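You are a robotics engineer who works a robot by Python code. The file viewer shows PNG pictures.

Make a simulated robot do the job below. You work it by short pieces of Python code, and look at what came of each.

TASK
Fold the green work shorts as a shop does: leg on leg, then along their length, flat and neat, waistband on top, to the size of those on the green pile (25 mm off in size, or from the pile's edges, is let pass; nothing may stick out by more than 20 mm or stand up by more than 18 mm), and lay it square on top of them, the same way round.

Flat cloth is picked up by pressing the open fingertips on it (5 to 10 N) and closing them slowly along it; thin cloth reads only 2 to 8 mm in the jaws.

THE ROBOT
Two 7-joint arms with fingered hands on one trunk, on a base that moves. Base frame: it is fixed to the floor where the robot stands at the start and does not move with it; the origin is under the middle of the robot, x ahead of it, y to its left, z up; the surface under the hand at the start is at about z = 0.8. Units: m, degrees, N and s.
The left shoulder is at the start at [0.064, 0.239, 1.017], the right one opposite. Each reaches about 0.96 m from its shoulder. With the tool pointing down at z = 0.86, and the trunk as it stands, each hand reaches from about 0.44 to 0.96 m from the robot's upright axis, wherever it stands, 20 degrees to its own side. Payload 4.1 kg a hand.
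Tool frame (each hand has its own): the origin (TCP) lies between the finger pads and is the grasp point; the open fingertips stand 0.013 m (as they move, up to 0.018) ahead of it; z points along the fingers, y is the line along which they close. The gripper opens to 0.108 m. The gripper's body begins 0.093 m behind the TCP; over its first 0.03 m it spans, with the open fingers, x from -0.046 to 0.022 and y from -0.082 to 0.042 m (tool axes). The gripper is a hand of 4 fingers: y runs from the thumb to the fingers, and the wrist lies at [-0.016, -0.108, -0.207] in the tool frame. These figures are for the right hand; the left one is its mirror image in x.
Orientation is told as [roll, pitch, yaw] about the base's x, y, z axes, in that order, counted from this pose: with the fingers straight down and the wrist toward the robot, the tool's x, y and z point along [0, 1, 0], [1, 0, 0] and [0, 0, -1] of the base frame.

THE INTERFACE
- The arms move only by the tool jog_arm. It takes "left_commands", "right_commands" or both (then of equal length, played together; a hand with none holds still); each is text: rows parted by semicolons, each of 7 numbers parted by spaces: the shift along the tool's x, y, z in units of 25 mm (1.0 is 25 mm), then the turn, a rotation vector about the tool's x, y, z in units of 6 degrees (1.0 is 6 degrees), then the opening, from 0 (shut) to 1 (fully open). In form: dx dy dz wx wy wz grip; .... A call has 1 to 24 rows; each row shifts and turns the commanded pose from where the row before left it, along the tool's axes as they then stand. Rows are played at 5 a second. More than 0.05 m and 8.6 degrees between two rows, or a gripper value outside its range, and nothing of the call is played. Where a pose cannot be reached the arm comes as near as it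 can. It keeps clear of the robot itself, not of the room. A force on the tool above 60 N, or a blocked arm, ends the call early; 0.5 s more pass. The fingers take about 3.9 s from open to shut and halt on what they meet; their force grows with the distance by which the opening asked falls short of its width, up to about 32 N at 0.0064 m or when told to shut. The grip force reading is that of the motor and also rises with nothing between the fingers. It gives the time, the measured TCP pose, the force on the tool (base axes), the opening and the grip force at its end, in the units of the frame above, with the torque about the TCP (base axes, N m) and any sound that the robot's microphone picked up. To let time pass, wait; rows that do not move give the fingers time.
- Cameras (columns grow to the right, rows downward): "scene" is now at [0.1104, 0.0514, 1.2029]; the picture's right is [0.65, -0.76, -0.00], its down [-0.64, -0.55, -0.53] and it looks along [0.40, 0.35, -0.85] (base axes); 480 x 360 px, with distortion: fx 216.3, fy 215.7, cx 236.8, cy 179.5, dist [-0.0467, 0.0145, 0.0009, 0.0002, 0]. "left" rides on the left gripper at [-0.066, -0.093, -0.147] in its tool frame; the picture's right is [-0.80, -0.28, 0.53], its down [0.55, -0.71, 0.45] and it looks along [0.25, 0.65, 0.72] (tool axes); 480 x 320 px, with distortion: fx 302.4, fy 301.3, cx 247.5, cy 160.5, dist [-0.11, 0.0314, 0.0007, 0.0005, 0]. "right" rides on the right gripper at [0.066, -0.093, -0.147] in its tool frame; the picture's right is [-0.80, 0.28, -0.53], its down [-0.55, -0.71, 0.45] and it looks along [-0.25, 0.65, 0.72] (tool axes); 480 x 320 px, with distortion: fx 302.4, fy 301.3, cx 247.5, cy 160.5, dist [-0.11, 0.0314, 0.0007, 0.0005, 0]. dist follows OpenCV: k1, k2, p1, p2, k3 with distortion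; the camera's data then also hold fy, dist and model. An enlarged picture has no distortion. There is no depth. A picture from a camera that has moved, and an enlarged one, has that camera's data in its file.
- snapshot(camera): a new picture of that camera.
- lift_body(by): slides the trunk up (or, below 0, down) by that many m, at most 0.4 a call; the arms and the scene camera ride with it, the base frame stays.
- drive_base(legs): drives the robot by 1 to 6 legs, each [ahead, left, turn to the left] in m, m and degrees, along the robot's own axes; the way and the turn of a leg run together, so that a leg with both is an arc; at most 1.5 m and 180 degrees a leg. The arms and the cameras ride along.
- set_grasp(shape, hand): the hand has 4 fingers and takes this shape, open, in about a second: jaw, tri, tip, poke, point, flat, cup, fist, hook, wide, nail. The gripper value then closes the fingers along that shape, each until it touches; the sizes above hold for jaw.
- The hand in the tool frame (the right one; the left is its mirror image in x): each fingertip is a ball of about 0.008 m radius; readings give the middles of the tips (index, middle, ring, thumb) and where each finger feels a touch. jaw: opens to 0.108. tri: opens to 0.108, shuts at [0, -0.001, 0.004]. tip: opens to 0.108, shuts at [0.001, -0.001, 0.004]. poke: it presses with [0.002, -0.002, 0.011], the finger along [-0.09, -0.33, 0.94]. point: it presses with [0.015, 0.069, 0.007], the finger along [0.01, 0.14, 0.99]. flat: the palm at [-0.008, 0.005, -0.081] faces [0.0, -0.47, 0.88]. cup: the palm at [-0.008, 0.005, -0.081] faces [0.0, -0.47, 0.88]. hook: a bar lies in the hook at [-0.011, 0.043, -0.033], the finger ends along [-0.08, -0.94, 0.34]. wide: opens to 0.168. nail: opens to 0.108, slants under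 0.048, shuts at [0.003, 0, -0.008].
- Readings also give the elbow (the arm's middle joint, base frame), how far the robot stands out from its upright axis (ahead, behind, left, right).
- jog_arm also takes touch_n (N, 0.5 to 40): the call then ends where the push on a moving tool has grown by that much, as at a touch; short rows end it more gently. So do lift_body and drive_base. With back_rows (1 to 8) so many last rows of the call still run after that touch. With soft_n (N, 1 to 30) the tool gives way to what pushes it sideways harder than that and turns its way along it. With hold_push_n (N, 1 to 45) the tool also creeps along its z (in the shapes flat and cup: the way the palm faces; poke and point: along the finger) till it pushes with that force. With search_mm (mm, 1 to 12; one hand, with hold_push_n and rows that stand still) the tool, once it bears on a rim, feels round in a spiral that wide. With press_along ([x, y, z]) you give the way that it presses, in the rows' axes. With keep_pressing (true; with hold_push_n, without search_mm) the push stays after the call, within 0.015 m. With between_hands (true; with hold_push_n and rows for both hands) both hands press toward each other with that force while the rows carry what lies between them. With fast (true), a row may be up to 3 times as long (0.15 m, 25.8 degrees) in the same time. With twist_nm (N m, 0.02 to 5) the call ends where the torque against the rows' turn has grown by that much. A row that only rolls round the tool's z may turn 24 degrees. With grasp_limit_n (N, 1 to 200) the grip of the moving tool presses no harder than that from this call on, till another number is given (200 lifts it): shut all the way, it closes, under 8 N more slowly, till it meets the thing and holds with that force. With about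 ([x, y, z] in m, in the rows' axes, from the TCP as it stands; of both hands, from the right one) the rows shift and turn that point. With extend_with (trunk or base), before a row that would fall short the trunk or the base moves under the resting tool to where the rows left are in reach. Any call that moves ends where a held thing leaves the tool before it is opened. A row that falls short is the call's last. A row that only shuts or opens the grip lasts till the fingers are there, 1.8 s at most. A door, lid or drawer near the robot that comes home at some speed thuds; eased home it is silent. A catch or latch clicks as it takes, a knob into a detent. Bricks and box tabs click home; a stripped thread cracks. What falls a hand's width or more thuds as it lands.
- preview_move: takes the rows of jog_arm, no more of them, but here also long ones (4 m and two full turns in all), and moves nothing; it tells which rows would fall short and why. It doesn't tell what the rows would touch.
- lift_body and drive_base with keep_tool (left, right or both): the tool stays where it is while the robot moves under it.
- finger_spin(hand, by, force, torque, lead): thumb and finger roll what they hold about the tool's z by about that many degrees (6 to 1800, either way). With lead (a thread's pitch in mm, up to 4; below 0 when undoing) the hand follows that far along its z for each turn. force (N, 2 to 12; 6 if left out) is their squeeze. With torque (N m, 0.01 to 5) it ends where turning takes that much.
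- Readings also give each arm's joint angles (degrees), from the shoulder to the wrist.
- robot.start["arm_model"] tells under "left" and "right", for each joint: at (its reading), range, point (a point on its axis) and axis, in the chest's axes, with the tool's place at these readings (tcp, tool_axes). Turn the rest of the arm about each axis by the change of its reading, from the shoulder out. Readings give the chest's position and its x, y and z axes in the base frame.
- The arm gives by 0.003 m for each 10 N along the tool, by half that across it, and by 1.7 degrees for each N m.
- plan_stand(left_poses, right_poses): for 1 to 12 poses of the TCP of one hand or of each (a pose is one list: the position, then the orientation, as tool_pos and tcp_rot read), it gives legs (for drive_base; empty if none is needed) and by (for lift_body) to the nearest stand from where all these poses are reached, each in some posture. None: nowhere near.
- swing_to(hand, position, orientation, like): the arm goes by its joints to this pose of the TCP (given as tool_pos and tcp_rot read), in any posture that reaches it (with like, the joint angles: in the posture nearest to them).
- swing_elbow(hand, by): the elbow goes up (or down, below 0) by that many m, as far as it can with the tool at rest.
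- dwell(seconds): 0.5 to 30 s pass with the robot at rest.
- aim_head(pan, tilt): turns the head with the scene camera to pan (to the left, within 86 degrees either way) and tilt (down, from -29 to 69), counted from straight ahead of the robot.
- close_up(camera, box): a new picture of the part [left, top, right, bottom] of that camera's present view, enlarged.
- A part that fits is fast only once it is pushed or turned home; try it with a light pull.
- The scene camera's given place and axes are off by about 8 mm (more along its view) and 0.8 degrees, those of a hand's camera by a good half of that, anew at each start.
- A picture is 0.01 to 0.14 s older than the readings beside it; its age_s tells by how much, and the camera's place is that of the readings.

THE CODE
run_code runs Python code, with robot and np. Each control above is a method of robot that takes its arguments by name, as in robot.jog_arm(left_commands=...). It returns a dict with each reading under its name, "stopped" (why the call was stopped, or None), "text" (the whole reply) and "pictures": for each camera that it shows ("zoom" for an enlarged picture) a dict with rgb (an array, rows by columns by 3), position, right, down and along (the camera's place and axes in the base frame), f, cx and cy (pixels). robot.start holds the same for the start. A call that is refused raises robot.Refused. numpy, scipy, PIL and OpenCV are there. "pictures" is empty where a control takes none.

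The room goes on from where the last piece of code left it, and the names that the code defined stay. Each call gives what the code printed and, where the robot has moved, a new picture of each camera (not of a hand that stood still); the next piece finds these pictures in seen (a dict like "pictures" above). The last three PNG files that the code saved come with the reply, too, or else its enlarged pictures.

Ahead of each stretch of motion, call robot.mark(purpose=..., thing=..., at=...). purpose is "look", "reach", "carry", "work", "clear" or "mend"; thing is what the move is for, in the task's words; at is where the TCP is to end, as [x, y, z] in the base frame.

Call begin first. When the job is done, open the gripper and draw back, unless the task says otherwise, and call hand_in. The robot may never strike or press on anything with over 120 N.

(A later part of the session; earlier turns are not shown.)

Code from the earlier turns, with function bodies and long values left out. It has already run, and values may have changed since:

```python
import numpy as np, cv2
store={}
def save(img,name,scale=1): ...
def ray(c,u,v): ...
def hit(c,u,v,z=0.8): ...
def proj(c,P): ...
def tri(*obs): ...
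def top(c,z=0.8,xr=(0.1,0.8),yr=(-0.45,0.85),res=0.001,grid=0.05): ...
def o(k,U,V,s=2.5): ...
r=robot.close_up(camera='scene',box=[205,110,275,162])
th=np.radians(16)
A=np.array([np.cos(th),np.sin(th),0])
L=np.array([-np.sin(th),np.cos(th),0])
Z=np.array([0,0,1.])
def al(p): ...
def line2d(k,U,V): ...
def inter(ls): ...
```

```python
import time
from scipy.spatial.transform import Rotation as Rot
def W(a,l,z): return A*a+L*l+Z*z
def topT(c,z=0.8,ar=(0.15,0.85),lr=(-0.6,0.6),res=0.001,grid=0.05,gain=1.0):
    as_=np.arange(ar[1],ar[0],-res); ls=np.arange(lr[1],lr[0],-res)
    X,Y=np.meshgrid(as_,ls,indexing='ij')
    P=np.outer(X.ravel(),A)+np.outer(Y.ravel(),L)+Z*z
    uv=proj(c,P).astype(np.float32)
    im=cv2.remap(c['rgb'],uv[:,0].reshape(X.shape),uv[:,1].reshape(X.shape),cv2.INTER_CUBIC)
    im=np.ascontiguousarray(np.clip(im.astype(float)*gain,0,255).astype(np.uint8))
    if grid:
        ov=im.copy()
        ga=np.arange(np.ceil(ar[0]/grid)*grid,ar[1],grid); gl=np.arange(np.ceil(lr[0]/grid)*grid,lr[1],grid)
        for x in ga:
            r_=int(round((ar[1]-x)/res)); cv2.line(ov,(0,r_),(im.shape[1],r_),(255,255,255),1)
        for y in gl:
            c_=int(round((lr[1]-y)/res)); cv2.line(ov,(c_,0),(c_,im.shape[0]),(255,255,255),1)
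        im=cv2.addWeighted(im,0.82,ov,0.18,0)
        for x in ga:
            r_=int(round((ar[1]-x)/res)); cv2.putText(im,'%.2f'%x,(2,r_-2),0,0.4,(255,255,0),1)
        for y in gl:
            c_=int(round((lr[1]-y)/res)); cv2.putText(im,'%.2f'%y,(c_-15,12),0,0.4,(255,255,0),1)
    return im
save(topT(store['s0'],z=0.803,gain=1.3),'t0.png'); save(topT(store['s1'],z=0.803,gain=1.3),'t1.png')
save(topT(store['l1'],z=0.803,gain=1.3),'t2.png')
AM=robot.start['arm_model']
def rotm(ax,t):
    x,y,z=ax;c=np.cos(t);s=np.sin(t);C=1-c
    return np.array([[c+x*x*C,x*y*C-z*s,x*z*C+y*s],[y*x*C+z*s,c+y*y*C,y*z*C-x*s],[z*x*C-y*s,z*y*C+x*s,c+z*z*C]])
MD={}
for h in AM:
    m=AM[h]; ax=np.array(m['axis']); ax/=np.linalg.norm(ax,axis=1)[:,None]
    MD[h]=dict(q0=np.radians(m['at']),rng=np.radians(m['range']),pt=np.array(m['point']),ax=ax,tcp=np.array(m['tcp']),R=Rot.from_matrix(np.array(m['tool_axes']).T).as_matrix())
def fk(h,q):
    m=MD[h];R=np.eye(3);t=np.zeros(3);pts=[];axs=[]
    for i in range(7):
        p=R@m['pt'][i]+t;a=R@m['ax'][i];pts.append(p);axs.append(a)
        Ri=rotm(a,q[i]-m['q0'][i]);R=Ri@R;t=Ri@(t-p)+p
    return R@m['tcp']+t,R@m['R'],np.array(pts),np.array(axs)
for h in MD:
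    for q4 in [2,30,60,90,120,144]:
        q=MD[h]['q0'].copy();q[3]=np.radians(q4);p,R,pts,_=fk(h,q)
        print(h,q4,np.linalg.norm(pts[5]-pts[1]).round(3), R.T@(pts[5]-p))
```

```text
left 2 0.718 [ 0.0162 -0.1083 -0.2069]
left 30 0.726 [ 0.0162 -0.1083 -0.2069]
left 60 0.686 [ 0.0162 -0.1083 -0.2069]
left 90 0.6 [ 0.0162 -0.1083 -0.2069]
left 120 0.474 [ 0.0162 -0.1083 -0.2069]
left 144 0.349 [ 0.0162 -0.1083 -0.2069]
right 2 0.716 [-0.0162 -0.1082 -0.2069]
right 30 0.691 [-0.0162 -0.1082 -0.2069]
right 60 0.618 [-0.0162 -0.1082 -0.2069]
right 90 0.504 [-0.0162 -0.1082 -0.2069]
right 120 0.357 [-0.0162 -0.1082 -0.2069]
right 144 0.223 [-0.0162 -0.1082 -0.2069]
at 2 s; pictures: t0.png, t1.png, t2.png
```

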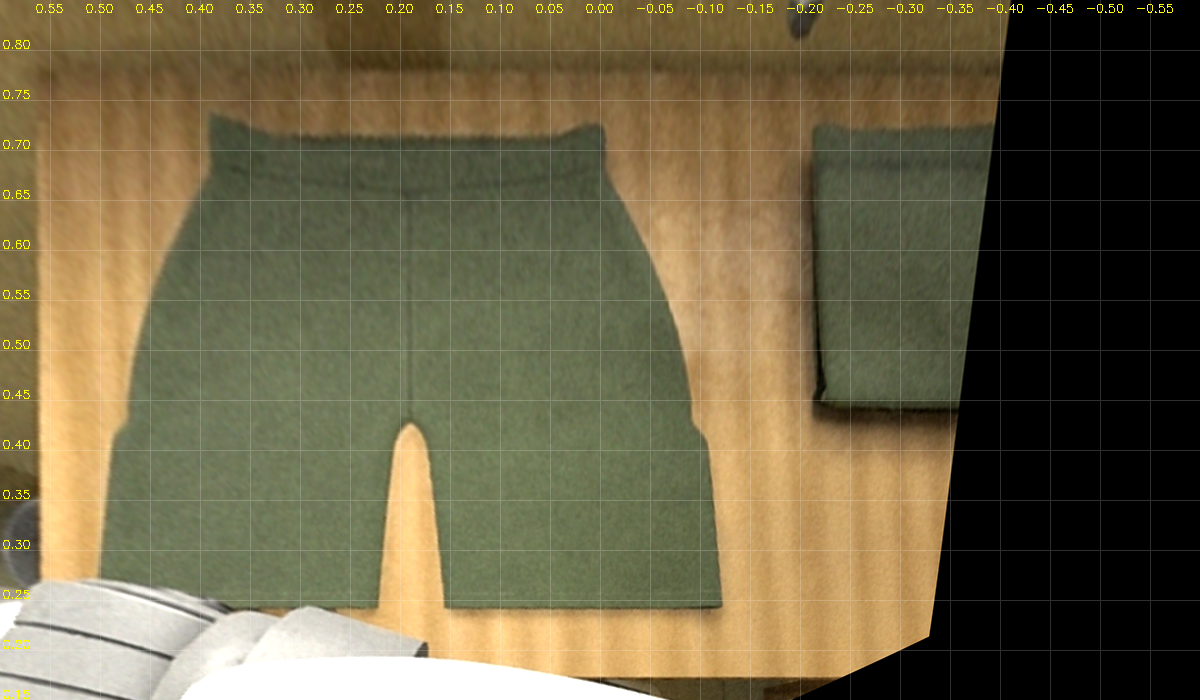

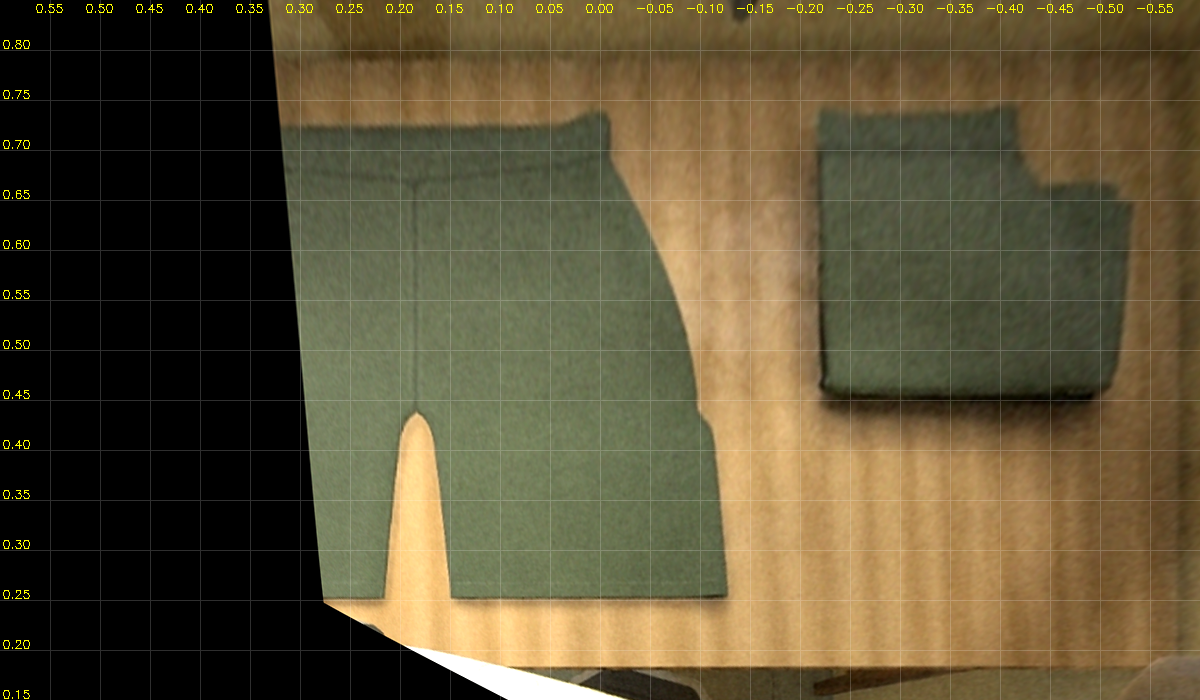

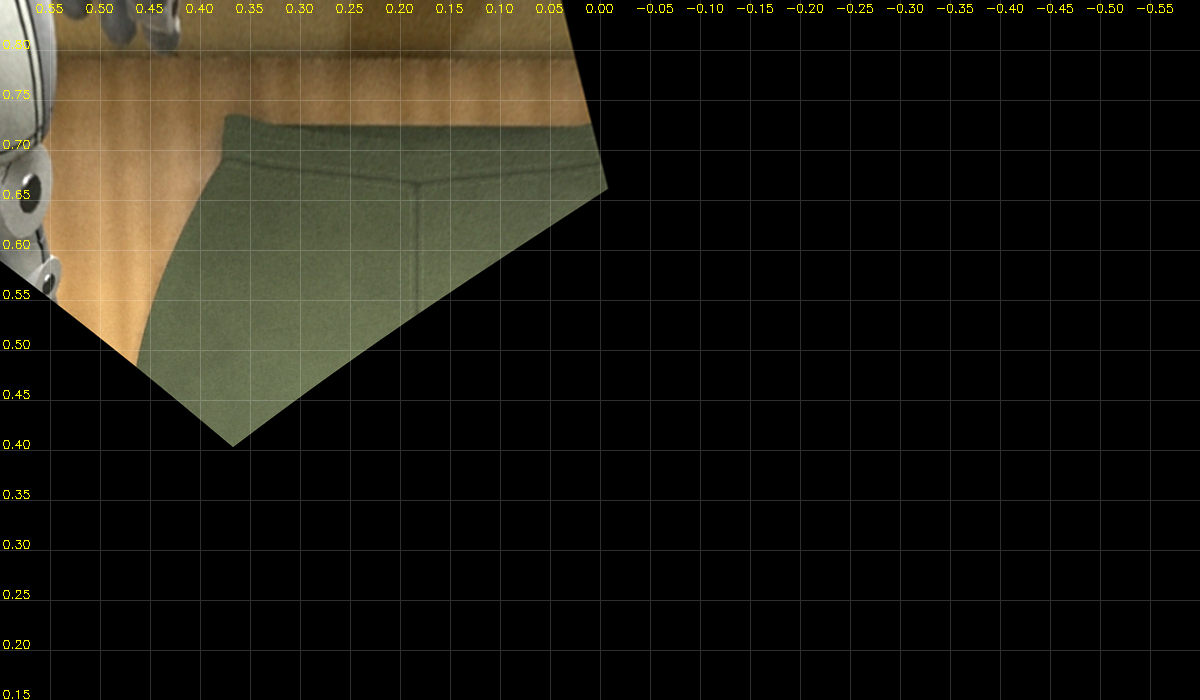

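```python
R0=np.array([[0,1,0],[1,0,0],[0,0,-1.]]).T
def Rz(d): return rotm([0,0,1],np.radians(d))
def Rrpy(rpy): return Rot.from_euler('xyz',rpy,degrees=True).as_matrix()@R0
def rpy_of(R): return Rot.from_matrix(R@R0.T).as_euler('xyz',degrees=True)
def ik(h,p,R,q,iters=40,qref=None,wn=0.15):
    m=MD[h];mid=m['rng'].mean(1);half=(m['rng'][:,1]-m['rng'][:,0])/2;q=q.copy()
    for it in range(iters):
        pp,RR,pts,axs=fk(h,q)
        e=np.r_[p-pp,0.3*Rot.from_matrix(R@RR.T).as_rotvec()]
        J=np.vstack([np.cross(axs,pp-pts).T,0.3*axs.T])
        Jp=J.T@np.linalg.inv(J@J.T+1e-4*np.eye(6))
        x=(q-mid)/half
        g=-x**5*wn*2
        if it>iters-6: g*=0
        dq=Jp@e+(np.eye(7)-Jp@J)@g
        n=np.abs(dq).max()
        if n>0.3:dq*=0.3/n
        q=np.clip(q+dq,m['rng'][:,0]+0.02,m['rng'][:,1]-0.02)
        if n<1e-3 and np.linalg.norm(e)<1e-3: break
    pp,RR,pts,axs=fk(h,q)
    err=np.linalg.norm(np.r_[p-pp,0.3*Rot.from_matrix(R@RR.T).as_rotvec()])
    return q,err,pts
def segd(p1,q1,p2,q2):
    t=np.linspace(0,1,9)[:,None]
    a=p1+(q1-p1)*t;b=p2+(q2-p2)*t
    return np.linalg.norm(a[:,None]-b[None],axis=2).min()
def bodyclear(P):
    lo=np.array([-0.12,-0.15,-0.5]);hi=np.array([0.15,0.15,0.08])
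    d=np.linalg.norm(np.maximum(0,np.maximum(lo-P,P-hi)),axis=1)
    d2=np.linalg.norm(P-np.array([0.04,0,0.24]),axis=1)-0.12
    return min(d.min(),d2.min())
def evalstand(st,paths,verbose=False,qs=None):
    a,l,hd,dz=st; Rc=Rz(hd); c=W(a,l,1.0155+dz)
    out={};segs={}
    for h in paths:
        q=MD[h]['q0'].copy() if qs is None else qs[h].copy()
        errs=[];marg=[];segs[h]=[];bc=[];zmin=[];Q=[]
        for i,(p,R) in enumerate(paths[h]):
            pc=Rc.T@(p-c);q,err,pts=ik(h,pc,Rc.T@R,q,iters=60 if i==0 else 25)
            errs.append(err);marg.append(np.degrees(np.minimum(q-MD[h]['rng'][:,0],MD[h]['rng'][:,1]-q)).min())
            ch=np.array([pts[1],pts[3],pts[5],pc]);t=np.linspace(0,1,6)[:,None]
            P=np.vstack([ch[0]+(ch[1]-ch[0])*t[3:],ch[1]+(ch[2]-ch[1])*t,ch[2]+(ch[3]-ch[2])*t])
            bc.append(bodyclear(P));w=ch@Rc.T+c;segs[h].append(w);zmin.append(w[1,2]);Q.append(q)
            if verbose: print(h,i,np.degrees(q).round(0),'err %.3f'%err,'elb',al(w[1]).round(2),'wr',al(w[2]).round(2),'bc %.2f'%bc[-1])
        out[h]=dict(err=max(errs),marg=min(marg),bc=min(bc),ez=min(zmin),Q=Q)
    dd=9
    if len(paths)==2:
        dd=min(segd(sl[i],sl[i+1],sr[j],sr[j+1]) for sl,sr in zip(segs['left'],segs['right']) for i in range(3) for j in range(3))
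    return out,dd
LC=0.185
def foldpath(a,r,yaw,tilt):
    pts=[(1,0,0),(0.75,0.45,0),(0.2,0.72,0),(-0.35,0.74,0.4),(-0.707,0.707,0.7),(-0.93,0.37,0.9),(-1,0.05,1)]
    return [(W(a,LC+r*u,0.812+r*v),rotm(A,np.radians(tilt*t))@Rz(yaw)@R0) for u,v,t in pts]
print(rotm(A,np.radians(40))@np.array([0,0,-1.])@L)
res=[]
t0=time.time()
for name,paths in {'Lfar':{'left':foldpath(0.70,0.165,-74,35),'right':foldpath(0.28,0.28,106,35)},
                   'Rfar':{'left':foldpath(0.28,0.28,-74,35),'right':foldpath(0.70,0.165,106,35)}}.items():
    for a in [-0.15,-0.07,0.0]:
        for l in [0.0,0.15,0.3,0.45]:
            for hd in [-24,-4,16,36]:
                for dz in [0.1,0.28]:
                    out,dd=evalstand((a,l,hd,dz),paths)
                    e=max(out[h]['err'] for h in out)
                    if e<0.003: res.append((name,a,l,hd,dz,round(min(out[h]['marg'] for h in out)),round(min(out[h]['bc'] for h in out),2),round(min(out[h]['ez'] for h in out),2),round(dd,2)))
print(time.time()-t0)
for x in res: print(x)
```

```text
0.6427876096865393
13.538063526153564
at 2 s; pictures: none, as the robot has not moved
```

```python
paths={'left':foldpath(0.70,0.165,-74,35),'right':foldpath(0.28,0.28,106,35)}
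out,dd=evalstand((0.0,0.25,0,0.15),paths,verbose=True);print(dd)
paths={'left':foldpath(0.28,0.28,-74,35),'right':foldpath(0.70,0.165,106,35)}
out,dd=evalstand((0.0,0.15,16,0.15),paths,verbose=True);print(dd)
```

```text
left 0 [ 42.  56. -40.  92.  93. -66. -44.] err 0.000 elb [0.44 0.66 1.03] wr [0.72 0.46 1.02] bc 0.26
left 1 [ 50.  57. -42.  96.  95. -68. -35.] err 0.000 elb [0.46 0.65 1.07] wr [0.72 0.42 1.09] bc 0.26
left 2 [ 60.  51. -48.  94.  93. -68. -26.] err 0.000 elb [0.5  0.59 1.1 ] wr [0.72 0.33 1.14] bc 0.25
left 3 [ 76.  38. -63.  82.  90. -73. -17.] err 0.000 elb [0.53 0.47 1.15] wr [0.72 0.18 1.16] bc 0.22
left 4 [ 85.  25. -72.  65.  92. -77. -18.] err 0.000 elb [0.52 0.37 1.17] wr [0.72 0.08 1.16] bc 0.19
left 5 [ 86.   8. -75.  41.  89. -79. -26.] err 0.000 elb [0.49 0.27 1.14] wr [0.72 0.02 1.11] bc 0.17
left 6 [ 85.  -2. -78.  24.  90. -77. -33.] err 0.013 elb [0.45 0.22 1.11] wr [ 0.71 -0.    1.05] bc 0.15
right 0 [ 119.  -11. -106.   96. -117.   12. -127.] err 0.000 elb [0.36 0.16 1.28] wr [0.3  0.36 1.02] bc 0.11
right 1 [ 139.    5. -106.  112. -115.    0. -116.] err 0.000 elb [0.3  0.12 1.43] wr [0.3  0.29 1.14] bc 0.10
right 2 [ 147.   28. -118.  131. -127.  -11. -112.] err 0.000 elb [ 0.23 -0.01  1.52] wr [0.3  0.13 1.22] bc 0.12
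right 3 [ 139.   58. -138.  137. -147.  -26. -123.] err 0.000 elb [ 0.18 -0.21  1.48] wr [ 0.3  -0.07  1.19] bc 0.16
right 4 [ 133.   76. -146.  130. -163.  -44. -122.] err 0.012 elb [ 0.11 -0.3   1.42] wr [ 0.3  -0.19  1.16] bc 0.19
right 5 [ 109.   76. -144.  116. -163.  -55. -138.] err 0.010 elb [ 0.15 -0.33  1.33] wr [ 0.3  -0.27  1.04] bc 0.23
right 6 [  89.   70. -135.  104. -163.  -60. -147.] err 0.007 elb [ 0.18 -0.35  1.25] wr [ 0.3  -0.3   0.93] bc 0.24
0.20280394841340402
left 0 [-23.  79.  -3. 143.  92. -58. -50.] err 0.032 elb [0.02 0.76 1.1 ] wr [0.3  0.59 1.01] bc 0.21
left 1 [-21.  94.  18. 143. 109. -52. -33.] err 0.150 elb [0.06 0.77 1.2 ] wr [0.35 0.59 1.15] bc 0.16
left 2 [ 45.  71. -26. 143.  96. -67.  14.] err 0.217 elb [0.27 0.72 1.12] wr [0.43 0.43 1.23] bc 0.13
left 3 [ 91.  33. -67. 143.  82. -72.  48.] err 0.054 elb [0.46 0.44 1.23] wr [0.33 0.13 1.25] bc 0.13
left 4 [108.  16. -75. 128.  92. -68.  46.] err 0.000 elb [0.45 0.3  1.3 ] wr [ 0.3  -0.    1.24] bc 0.13
left 5 [107.  -0. -85. 111.  90. -67.  42.] err 0.000 elb [0.43 0.21 1.25] wr [ 0.3  -0.09  1.15] bc 0.14
left 6 [ 98.  -9. -92. 100.  84. -68.  39.] err 0.000 elb [0.41 0.18 1.18] wr [ 0.3  -0.12  1.06] bc 0.13
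right 0 [  82.   -9. -138.    3.    9.   63. -171.] err 0.476 elb [0.42 0.07 1.06] wr [0.71 0.25 1.03] bc 0.14
right 1 [  92.   -5. -146.    6.   52.   83. -171.] err 0.575 elb [0.44 0.06 1.13] wr [0.75 0.21 1.16] bc 0.15
right 2 [ 107.    9. -146.   35.   78.  114. -171.] err 0.721 elb [0.46 0.01 1.25] wr [0.78 0.13 1.23] bc 0.16
right 3 [ 100.   17. -146.   30.   73.  114. -171.] err 0.697 elb [ 0.47 -0.05  1.22] wr [0.81 0.01 1.2 ] bc 0.18
right 4 [  95.   22. -146.   30.   68.  112. -171.] err 0.694 elb [ 0.47 -0.1   1.2 ] wr [ 0.81 -0.07  1.17] bc 0.19
right 5 [  82.   20. -146.   16.   78.  114. -170.] err 0.695 elb [ 0.47 -0.11  1.11] wr [ 0.81 -0.12  1.08] bc 0.19
right 6 [  75.   19. -146.   12.   73.  114. -170.] err 0.707 elb [ 0.45 -0.12  1.06] wr [ 0.79 -0.14  1.01] bc 0.19
0.019970509236269203
at 2 s; pictures: none, as the robot has not moved
```

```python
def foldpath2(a,r,y0,y1,tilt):
    pts=[(1,0,0,0),(0.75,0.45,0,.1),(0.2,0.72,0,.35),(-0.35,0.74,0.4,.65),(-0.707,0.707,0.7,.85),(-0.93,0.37,0.9,1),(-1,0.05,1,1)]
    return [(W(a,LC+r*u,0.812+r*v),rotm(A,np.radians(tilt*t))@Rz(y0+(y1-y0)*s)@R0) for u,v,t,s in pts]
seeds={'left':[MD['left']['q0'],np.radians([60,40,-50,90,90,-70,0])],
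       'right':[MD['right']['q0'],np.radians([60,40,-50,90,90,-70,0]),np.radians([90,20,-70,100,-90,70,100])]}
# right arm in the left arm's branch
q=np.radians([60,40,-50,90,90,-70,0])
for h in MD:
    p,R,pts,_=fk(h,q);print(h,p,rpy_of(R),pts[3],pts[5])
t0=time.time()
best={}
for y0,y1 in [(-74,-74),(-50,-74),(-50,-50),(106,106),(80,106),(80,80)]:
    rr=[]
    for a in [-0.1,-0.02]:
        for l in [0.2,0.3,0.4]:
            for hd in [-34,-19,-4,11]:
                for dz in [0.05,0.2]:
                    for si,s in enumerate(seeds['right'][:2]):
                        out,_=evalstand((a,l,hd,dz),{'right':foldpath2(0.28,0.28,y0,y1,35)},qs={'right':s})
                        x=out['right']
                        if x['err']<0.003: rr.append((round(x['marg']),a,l,hd,dz,si,round(x['bc'],2),round(x['ez'],2)))
    rr.sort(reverse=True);best[(y0,y1)]=rr
    print(y0,y1,len(rr));[print('  ',x) for x in rr[:8]]
print(time.time()-t0)
```

```text
left [ 0.6524  0.071  -0.2778] [-18.9008   5.635  -59.5252] [ 0.41    0.403  -0.1063] [ 0.6782  0.1894 -0.0775]
right [ 0.6524 -0.0741 -0.2781] [19.0231  5.4277 59.5379] [ 0.4101 -0.4069 -0.108 ] [ 0.6782 -0.1933 -0.0784]
-74 -74 11
   (14, -0.1, 0.4, 11, 0.05, 0, np.float64(0.13), np.float64(1.18))
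   (13, -0.1, 0.4, 11, 0.2, 0, np.float64(0.14), np.float64(1.21))
   (12, -0.1, 0.4, -4, 0.05, 0, np.float64(0.1), np.float64(1.15))
   (11, -0.02, 0.4, -4, 0.05, 0, np.float64(0.09), np.float64(1.16))
   (11, -0.1, 0.3, 11, 0.05, 0, np.float64(0.1), np.float64(1.17))
   (8, -0.02, 0.3, 11, 0.05, 0, np.float64(0.09), np.float64(1.19))
   (7, -0.02, 0.4, 11, 0.05, 0, np.float64(0.12), np.float64(1.21))
   (3, -0.1, 0.3, 11, 0.2, 0, np.float64(0.11), np.float64(1.18))
-50 -74 13
   (15, -0.1, 0.4, 11, 0.05, 0, np.float64(0.13), np.float64(1.18))
   (13, -0.1, 0.4, -4, 0.05, 0, np.float64(0.1), np.float64(1.15))
   (12, -0.1, 0.3, 11, 0.05, 0, np.float64(0.1), np.float64(1.17))
   (11, -0.02, 0.4, -4, 0.05, 0, np.float64(0.05), np.float64(1.16))
   (11, -0.1, 0.4, 11, 0.2, 0, np.float64(0.14), np.float64(1.23))
   (6, -0.02, 0.3, 11, 0.05, 0, np.float64(0.09), np.float64(1.19))
   (5, -0.02, 0.4, 11, 0.05, 0, np.float64(0.08), np.float64(1.21))
   (4, -0.02, 0.4, -19, 0.05, 0, np.float64(0.05), np.float64(1.15))
-50 -50 13
   (13, -0.1, 0.4, 11, 0.05, 0, np.float64(0.13), np.float64(1.19))
   (13, -0.1, 0.4, -4, 0.05, 0, np.float64(0.1), np.float64(1.14))
   (12, -0.1, 0.3, 11, 0.05, 0, np.float64(0.1), np.float64(1.18))
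   (11, -0.02, 0.4, -4, 0.05, 0, np.float64(0.05), np.float64(1.16))
   (6, -0.1, 0.4, 11, 0.2, 0, np.float64(0.14), np.float64(1.23))
   (4, -0.02, 0.4, -19, 0.05, 0, np.float64(0.05), np.float64(1.13))
   (4, -0.1, 0.4, -4, 0.2, 0, np.float64(0.11), np.float64(1.21))
   (3, -0.1, 0.4, -19, 0.05, 1, np.float64(0.06), np.float64(1.11))
106 106 23
   (15, -0.1, 0.3, -4, 0.05, 1, np.float64(0.16), np.float64(0.88))
   (15, -0.1, 0.3, -19, 0.05, 1, np.float64(0.14), np.float64(0.9))
   (12, -0.1, 0.4, -4, 0.05, 1, np.float64(0.19), np.float64(0.93))
   (12, -0.1, 0.2, -4, 0.05, 1, np.float64(0.14), np.float64(0.85))
   (11, -0.02, 0.3, -19, 0.05, 1, np.float64(0.1), np.float64(0.89))
   (10, -0.02, 0.4, -19, 0.05, 1, np.float64(0.09), np.float64(0.94))
   (10, -0.1, 0.3, -4, 0.2, 1, np.float64(0.13), np.float64(0.99))
   (9, -0.1, 0.4, -4, 0.2, 1, np.float64(0.15), np.float64(1.0))
80 106 26
   (16, -0.1, 0.3, -19, 0.05, 1, np.float64(0.14), np.float64(0.9))
   (10, -0.1, 0.3, -19, 0.2, 1, np.float64(0.1), np.float64(1.01))
   (9, -0.1, 0.4, -19, 0.05, 1, np.float64(0.15), np.float64(0.95))
   (9, -0.1, 0.2, -4, 0.05, 1, np.float64(0.14), np.float64(0.85))
   (8, -0.1, 0.3, -4, 0.05, 1, np.float64(0.16), np.float64(0.88))
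   (6, -0.02, 0.4, -34, 0.05, 1, np.float64(0.06), np.float64(0.96))
   (6, -0.02, 0.3, -34, 0.05, 1, np.float64(0.06), np.float64(0.91))
   (6, -0.1, 0.4, -4, 0.05, 1, np.float64(0.18), np.float64(0.93))
80 80 27
   (17, -0.1, 0.4, -34, 0.05, 1, np.float64(0.14), np.float64(0.94))
   (16, -0.1, 0.3, -19, 0.05, 1, np.float64(0.14), np.float64(0.87))
   (15, -0.1, 0.4, -19, 0.05, 1, np.float64(0.15), np.float64(0.91))
   (12, -0.1, 0.4, -19, 0.2, 1, np.float64(0.12), np.float64(1.0))
   (11, -0.02, 0.4, -34, 0.05, 1, np.float64(0.06), np.float64(0.92))
   (10, -0.1, 0.3, -19, 0.2, 1, np.float64(0.1), np.float64(0.97))
   (9, -0.1, 0.4, -19, 0.2, 0, np.float64(0.12), np.float64(1.17))
   (8, -0.02, 0.4, -34, 0.2, 1, np.float64(0.06), np.float64(0.97))
18.531561613082886
at 2 s; pictures: none, as the robot has not moved
```

```python
t0=time.time()
PL=foldpath2(0.695,0.165,-74,-74,30)
okL=[]
for a in [-0.13,-0.09,-0.05,-0.01]:
    for l in [0.15,0.2,0.25,0.3,0.35]:
        for hd in [-39,-29,-19,-9,1,11]:
            for dz in [0.0,0.1,0.2]:
                out,_=evalstand((a,l,hd,dz),{'left':PL},qs={'left':seeds['left'][1]})
                x=out['left']
                if x['err']<0.003: okL.append(((a,l,hd,dz),round(x['marg'])))
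print(len(okL),time.time()-t0)
rr=[]
for st,mg in okL:
    for (y0,y1,si) in [(-74,-74,0),(106,106,1),(90,106,1),(106,106,0)]:
        out,dd=evalstand(st,{'left':PL,'right':foldpath2(0.28,0.28,y0,y1,30)},qs={'left':seeds['left'][1],'right':seeds['right'][si]})
        x=out['right']
        if x['err']<0.003: rr.append((min(mg,round(x['marg'])),mg,st,y0,y1,si,round(float(x['bc']),2),round(float(out['left']['bc']),2),round(float(x['ez']),2),round(float(dd),2)))
rr.sort(reverse=True)
for x in rr[:40]:print(x)
print(time.time()-t0)
```

```text
187 10.4522123336792
(19, 31, (-0.05, 0.3, -19, 0.0), 106, 106, 1, 0.13, 0.21, 0.87, 0.14)
(17, 32, (-0.01, 0.35, -29, 0.0), 106, 106, 1, 0.08, 0.23, 0.9, 0.12)
(17, 31, (-0.05, 0.3, -19, 0.0), 90, 106, 1, 0.11, 0.21, 0.87, 0.13)
(15, 32, (-0.01, 0.35, -29, 0.0), 90, 106, 1, 0.06, 0.23, 0.9, 0.12)
(15, 31, (-0.05, 0.35, -29, 0.0), 106, 106, 1, 0.12, 0.23, 0.91, 0.14)
(15, 31, (-0.05, 0.35, -29, 0.0), 90, 106, 1, 0.1, 0.23, 0.91, 0.14)
(14, 36, (-0.05, 0.3, -19, 0.1), 106, 106, 1, 0.13, 0.21, 0.94, 0.18)
(14, 33, (-0.01, 0.3, -19, 0.0), 106, 106, 1, 0.09, 0.22, 0.87, 0.12)
(14, 28, (-0.09, 0.35, -29, 0.0), 106, 106, 1, 0.13, 0.21, 0.92, 0.15)
(14, 28, (-0.09, 0.35, -29, 0.0), 90, 106, 1, 0.13, 0.21, 0.92, 0.15)
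(14, 28, (-0.09, 0.2, -9, 0.0), 106, 106, 1, 0.12, 0.19, 0.83, 0.12)
(14, 28, (-0.09, 0.2, -9, 0.0), 90, 106, 1, 0.12, 0.19, 0.83, 0.11)
(13, 36, (-0.05, 0.35, -29, 0.1), 106, 106, 1, 0.12, 0.22, 0.97, 0.18)
(13, 36, (-0.05, 0.35, -29, 0.1), 90, 106, 1, 0.1, 0.22, 0.97, 0.18)
(13, 33, (-0.01, 0.25, -19, 0.0), 106, 106, 1, 0.09, 0.23, 0.85, 0.09)
(13, 31, (-0.01, 0.35, -19, 0.0), 106, 106, 1, 0.08, 0.2, 0.89, 0.16)
(13, 31, (-0.01, 0.35, -29, 0.1), 106, 106, 1, 0.08, 0.23, 0.97, 0.17)
(13, 31, (-0.05, 0.3, -29, 0.0), 90, 106, 1, 0.1, 0.24, 0.89, 0.11)
(13, 31, (-0.05, 0.25, -19, 0.0), 106, 106, 1, 0.12, 0.23, 0.85, 0.11)
(13, 31, (-0.05, 0.25, -19, 0.0), 90, 106, 1, 0.11, 0.23, 0.85, 0.1)
(13, 30, (-0.05, 0.25, -9, 0.0), 106, 106, 1, 0.14, 0.19, 0.85, 0.13)
(13, 29, (-0.09, 0.25, -19, 0.0), 90, 106, 1, 0.12, 0.22, 0.86, 0.12)
(13, 28, (-0.01, 0.3, -29, 0.0), 106, 106, 1, 0.09, 0.25, 0.88, 0.09)
(13, 28, (-0.01, 0.3, -29, 0.0), 90, 106, 1, 0.06, 0.25, 0.88, 0.07)
(13, 25, (-0.01, 0.35, -39, 0.0), 106, 106, 1, 0.08, 0.26, 0.92, 0.08)
(13, 25, (-0.01, 0.35, -39, 0.0), 90, 106, 1, 0.06, 0.26, 0.92, 0.07)
(12, 31, (-0.05, 0.3, -29, 0.0), 106, 106, 1, 0.12, 0.24, 0.89, 0.11)
(12, 29, (-0.09, 0.3, -29, 0.0), 90, 106, 1, 0.11, 0.23, 0.9, 0.12)
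(12, 29, (-0.09, 0.25, -19, 0.0), 106, 106, 1, 0.12, 0.22, 0.86, 0.12)
(12, 19, (-0.09, 0.35, -29, 0.1), 90, 106, 1, 0.13, 0.2, 0.98, 0.19)
(11, 40, (-0.05, 0.35, -29, 0.2), 90, 106, 1, 0.1, 0.21, 1.0, 0.22)
(11, 34, (-0.01, 0.35, -29, 0.2), 106, 106, 1, 0.08, 0.22, 1.0, 0.21)
(11, 33, (-0.01, 0.25, -19, 0.0), 90, 106, 1, 0.07, 0.23, 0.85, 0.09)
(11, 31, (-0.05, 0.2, -9, 0.0), 106, 106, 1, 0.12, 0.21, 0.83, 0.11)
(11, 30, (-0.05, 0.3, -19, 0.2), 106, 106, 1, 0.11, 0.18, 1.01, 0.22)
(11, 30, (-0.05, 0.25, -9, 0.0), 90, 106, 1, 0.12, 0.19, 0.85, 0.13)
(11, 26, (-0.05, 0.35, -39, 0.0), 90, 106, 1, 0.09, 0.26, 0.93, 0.09)
(11, 19, (-0.09, 0.35, -29, 0.1), 106, 106, 1, 0.13, 0.2, 0.98, 0.19)
(10, 40, (-0.05, 0.35, -29, 0.2), 106, 106, 1, 0.11, 0.21, 1.03, 0.23)
(10, 36, (-0.05, 0.3, -19, 0.1), 90, 106, 1, 0.11, 0.21, 0.94, 0.17)
56.38824725151062
at 2 s; pictures: none, as the robot has not moved
```

```python
robot.mark(purpose='look',thing='floor to the left of the table',at=[0.5609,0.0384,1.0127])
r=robot.aim_head(pan=84,tilt=38)
store['s2']=robot.snapshot(camera='scene')['pictures']['scene']
save(store['s2']['rgb'],'s2.png',2.5)
print(store['s2']['position'])
```

```text
[0.0636 0.0967 1.2322]
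at 4 s; pictures: scene, s2.png
```

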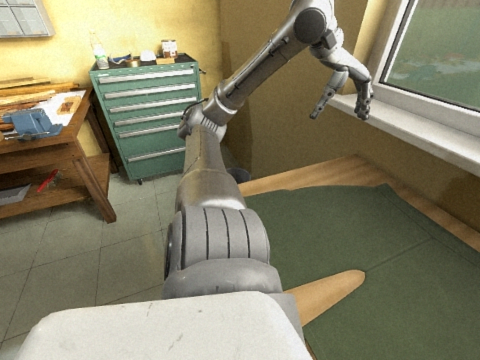

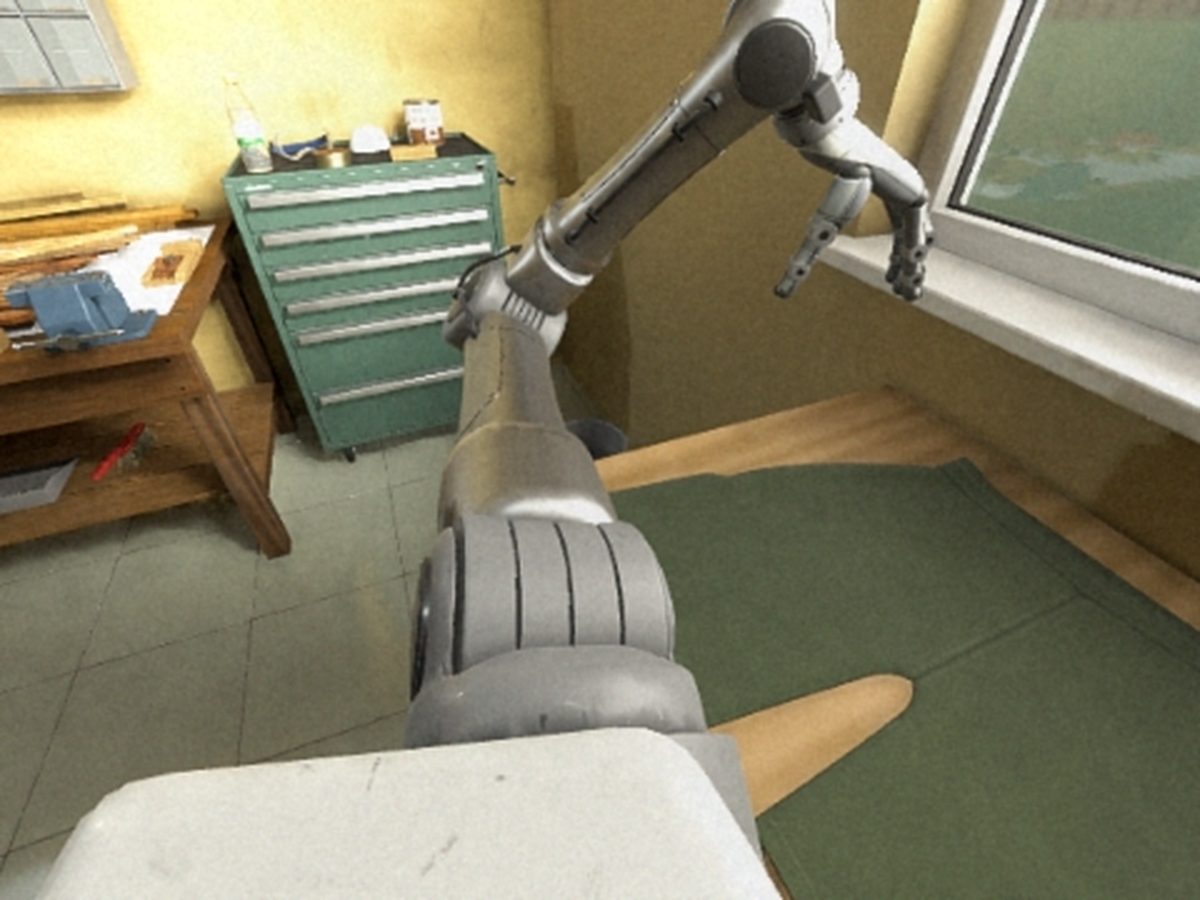

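```python
st=(-0.06,0.29,-19,0.14)
out,dd=evalstand(st,{'left':PL,'right':foldpath2(0.28,0.28,106,106,30)},qs={'left':seeds['left'][1],'right':seeds['right'][1]},verbose=True);print(dd)
Q1=out
def path2(l0,l1,yaw):
    P=[(0.455,l0,0.815,0),(0.455,l0,1.12,0),(0.56,(l0+l1)/2,1.13,0),(0.68,l1,1.11,0),(0.53,l1,1.0,15),(0.46,l1,0.85,35)]
    return [(W(a,l,z),rotm(L,np.radians(-t))@Rz(yaw)@R0) for a,l,z,t in P]
print(path2(0,0,16)[-1][1][:,2]@A)
rr=[]
for a in [-0.25,-0.18,-0.11]:
    for l in [-0.15,-0.05,0.05]:
        for hd in [-14,1,16]:
            for dz in [0.05,0.15,0.25]:
                out,dd=evalstand((a,l,hd,dz),{'left':path2(0.16,-0.235,16),'right':path2(-0.065,-0.46,16)},qs={'left':seeds['left'][1],'right':seeds['right'][1]})
                if max(out[h]['err'] for h in out)<0.003:
                    el=min((Rz(hd)@fk('right',q)[2][3]+W(a,l,0))@L for q in out['right']['Q'])
                    rr.append((round(min(out[h]['marg'] for h in out)),(a,l,hd,dz),round(float(min(out[h]['bc'] for h in out)),2),round(float(min(out[h]['ez'] for h in out)),2),round(float(dd),2),round(float(el),2)))
rr.sort(reverse=True)
for x in rr[:30]:print(x)
```

```text
left 0 [ 22.  71. -22.  93.  98. -63. -45.] err 0.000 elb [0.43 0.66 1.05] wr [0.71 0.46 1.02] bc 0.30
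left 1 [ 30.  72. -22.  96.  98. -68. -36.] err 0.000 elb [0.45 0.64 1.07] wr [0.71 0.42 1.09] bc 0.30
left 2 [ 44.  68. -32.  96.  95. -69. -26.] err 0.000 elb [0.49 0.58 1.09] wr [0.71 0.33 1.14] bc 0.28
left 3 [ 64.  58. -52.  86.  90. -74. -17.] err 0.000 elb [0.52 0.48 1.13] wr [0.71 0.19 1.16] bc 0.26
left 4 [ 76.  48. -65.  72.  91. -77. -17.] err 0.000 elb [0.53 0.39 1.16] wr [0.71 0.1  1.16] bc 0.24
left 5 [ 77.  36. -70.  57.  89. -77. -20.] err 0.000 elb [0.51 0.31 1.13] wr [0.71 0.03 1.11] bc 0.22
left 6 [ 76.  27. -70.  43.  86. -76. -26.] err 0.000 elb [0.49 0.27 1.1 ] wr [0.71 0.01 1.05] bc 0.20
right 0 [ 79. -12. -90. 103.  65. -48.   9.] err 0.000 elb [0.24 0.02 1.05] wr [0.3  0.36 1.02] bc 0.13
right 1 [ 92.   2. -78. 118.  79. -50.  11.] err 0.000 elb [ 0.25 -0.05  1.16] wr [0.3  0.29 1.14] bc 0.14
right 2 [ 90.  25. -66. 129.  99. -57.  -4.] err 0.000 elb [ 0.18 -0.19  1.2 ] wr [0.3  0.13 1.22] bc 0.16
right 3 [ 70.  44. -49. 127. 117. -67. -32.] err 0.000 elb [ 0.05 -0.29  1.12] wr [ 0.3  -0.06  1.2 ] bc 0.24
right 4 [ 56.  47. -34. 116. 127. -80. -48.] err 0.000 elb [-0.01 -0.3   1.05] wr [ 0.3  -0.19  1.16] bc 0.25
right 5 [ 46.  46. -34. 103. 127. -86. -65.] err 0.000 elb [-0.04 -0.29  1.  ] wr [ 0.3  -0.27  1.05] bc 0.24
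right 6 [ 41.  42. -37.  92. 125. -89. -78.] err 0.000 elb [-0.05 -0.27  0.96] wr [ 0.3  -0.29  0.95] bc 0.23
0.1911729697219787
0.573576436351046
(20, (-0.18, -0.15, 16, 0.25), 0.13, 0.98, 0.23, -0.7)
(11, (-0.11, -0.15, 16, 0.15), 0.15, 0.93, 0.22, -0.74)
(9, (-0.11, -0.05, 16, 0.15), 0.14, 0.98, 0.22, -0.66)
(9, (-0.11, -0.15, 16, 0.25), 0.12, 0.96, 0.22, -0.73)
(6, (-0.11, -0.05, 16, 0.25), 0.09, 0.99, 0.22, -0.65)
(5, (-0.11, -0.15, 16, 0.05), 0.16, 1.0, 0.22, -0.76)
(5, (-0.11, -0.15, 1, 0.15), 0.15, 0.9, 0.23, -0.72)
(2, (-0.11, -0.15, 1, 0.25), 0.12, 0.94, 0.23, -0.71)
at 4 s; pictures: none, as the robot has not moved
```

```python
def show(r,hs=('left','right')):
    print('t',r['time_s'],'stopped',r['stopped'],'base',r['robot x, y, heading'],'chest',r['chest position'])
    for h in hs:
        print(' ',h,'alz',al(np.array(r[h+'_tool_pos'])),'rpy',r[h+'_tcp_rot'],'F',r[h+'_ft_force'],'w',r[h+'_gripper_width'],'gf',r[h+'_finger_force'],'\n     q',r[h+'_joint angles'],'elb',al(np.array(r[h+'_elbow'])).round(3))
    global last; last=r
robot.mark(purpose='reach',thing='left leg of the green work shorts',at=list(W(0.695,0.35,0.815)))
r=robot.lift_body(by=0.14); show(r)
r=robot.drive_base(legs=[[-0.178,0.242,-19]]); show(r)
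r=robot.aim_head(pan=24,tilt=54); show(r)
print(al(np.r_[r['robot x, y, heading'][:2],0]))
store['s3']=robot.snapshot(camera='scene')['pictures']['scene']
store['r3']=robot.snapshot(camera='right')['pictures']['right']
store['l3']=robot.snapshot(camera='left')['pictures']['left']
save(store['s3']['rgb'],'s3.png',2.5)
save(topT(store['s3'],z=0.803,gain=1.3),'t3.png')
```

```text
t 6.0 stopped None base [-0.0028, -0.0044, -0.0] chest [0.0037, 0.0027, 1.1553]
  left alz [0.5167 0.4347 1.1829] rpy [-0.1, 0.1, 0.0] F [-0.5, 0.2, -0.8] w 0.1076 gf 0.0 
     q [-16.1, 82.5, 65.1, 123.6, 96.2, -101.4, 24.8] elb [0.21  0.587 1.137]
  right alz [ 0.5506 -0.1171  1.1523] rpy [-0.4, 0.1, 0.0] F [-0.3, -0.8, -1.6] w 0.108 gf 0.1 
     q [106.7, 39.4, -65.8, 96.8, -103.7, 94.6, -101.1] elb [ 0.335 -0.417  1.33 ]
t 8.6 stopped None base [-0.1311, 0.2721, -19.2] chest [-0.1262, 0.2691, 1.1553]
  left alz [0.5785 0.536  1.1832] rpy [-0.1, 0.0, -19.0] F [0.4, 0.0, 1.0] w 0.1076 gf 0.2 
     q [-16.1, 82.6, 65.1, 123.6, 96.2, -101.3, 24.9] elb [0.338 0.78  1.137]
  right alz [0.4305 0.0026 1.1526] rpy [-0.3, 0.0, -19.0] F [-0.9, 0.0, -0.2] w 0.108 gf 0.1 
     q [106.7, 39.5, -65.8, 96.9, -103.7, 94.6, -101.1] elb [ 0.129 -0.211  1.33 ]
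t 10.3 stopped None base [-0.131, 0.2721, -19.2] chest [-0.1262, 0.2691, 1.1553]
  left alz [0.5785 0.5362 1.1832] rpy [-0.1, 0.0, -19.0] F [0.8, -0.3, 0.5] w 0.1076 gf 0.1 
     q [-16.1, 82.5, 65.1, 123.6, 96.2, -101.4, 24.9] elb [0.338 0.78  1.137]
  right alz [0.4304 0.003  1.1527] rpy [-0.3, 0.0, -19.0] F [-0.3, 0.0, 0.0] w 0.108 gf 0.1 
     q [106.7, 39.5, -65.7, 96.9, -103.7, 94.6, -101.1] elb [ 0.129 -0.211  1.33 ]
[-0.0509  0.2977  0.    ]
at 10 s; pictures: scene, right, left, s3.png, t3.png
```

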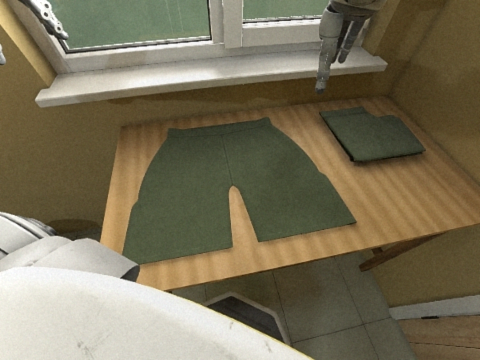

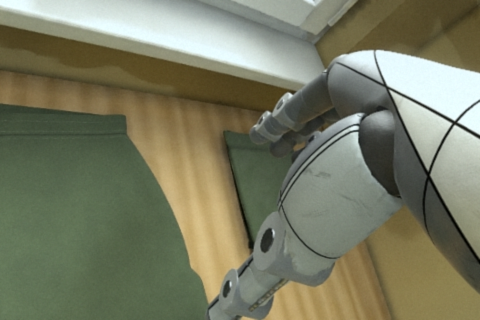

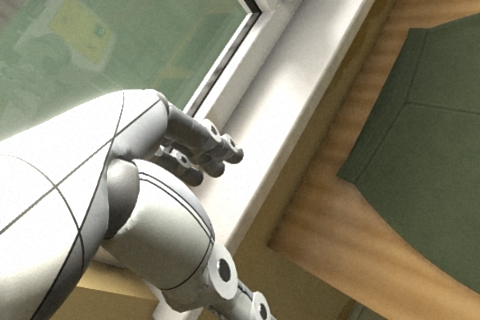

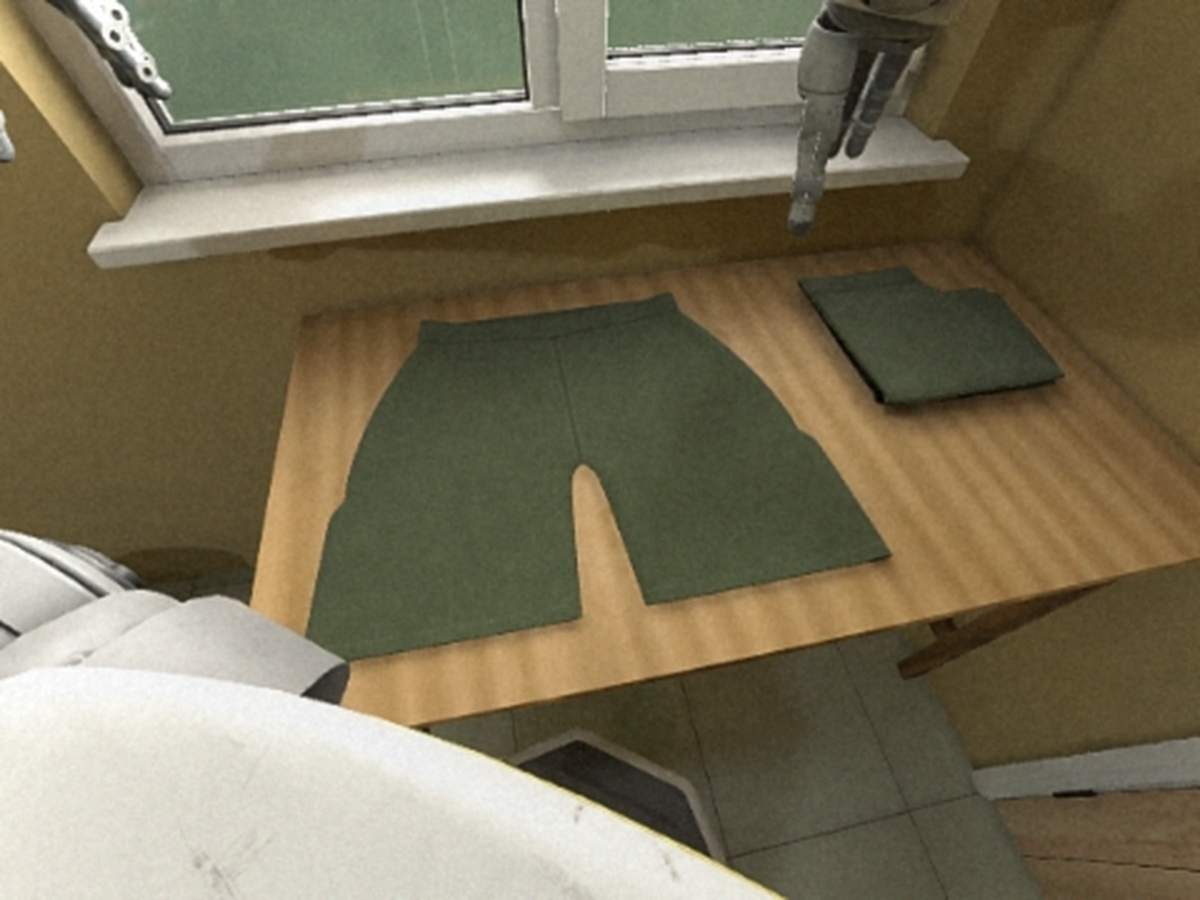

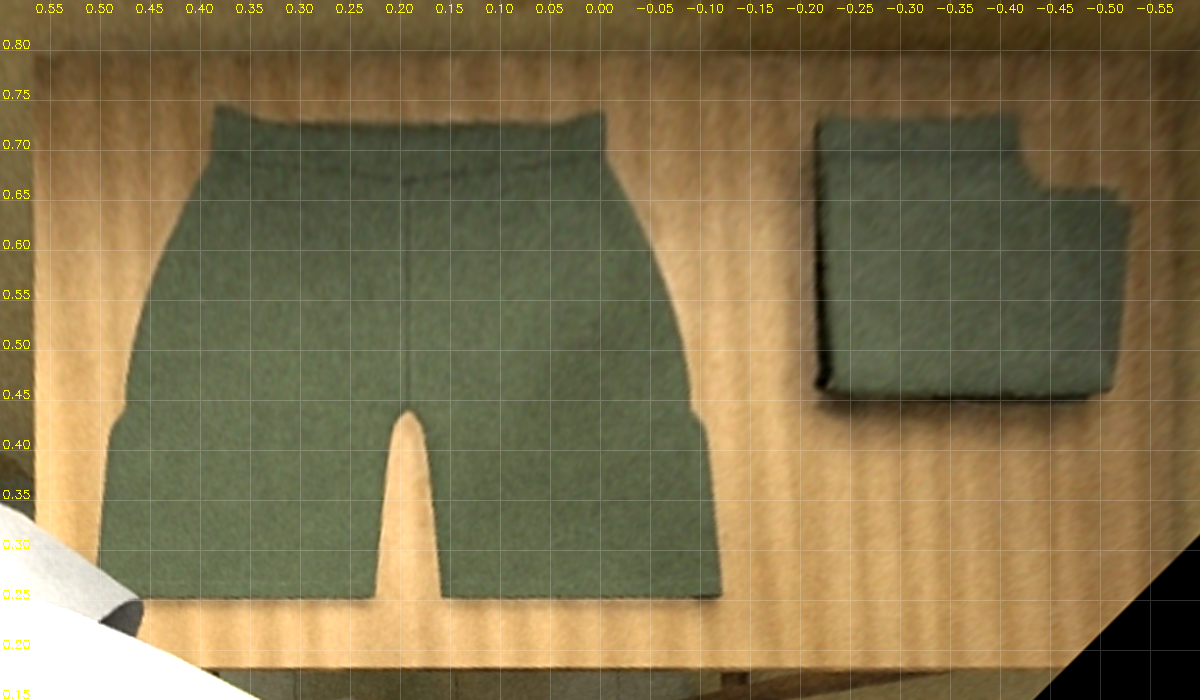

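```python
save(store['r3']['rgb'],'r3.png',2.5);save(store['l3']['rgb'],'l3.png',2.5)
store['z3']=robot.close_up(camera='scene',box=[115,95,365,282])['pictures']['zoom']
save(store['z3']['rgb'],'z3.png',2.5)
store['zp3']=robot.close_up(camera='scene',box=[310,85,440,182])['pictures']['zoom']
```

```text
at 10 s; pictures: r3.png, l3.png, z3.png
```

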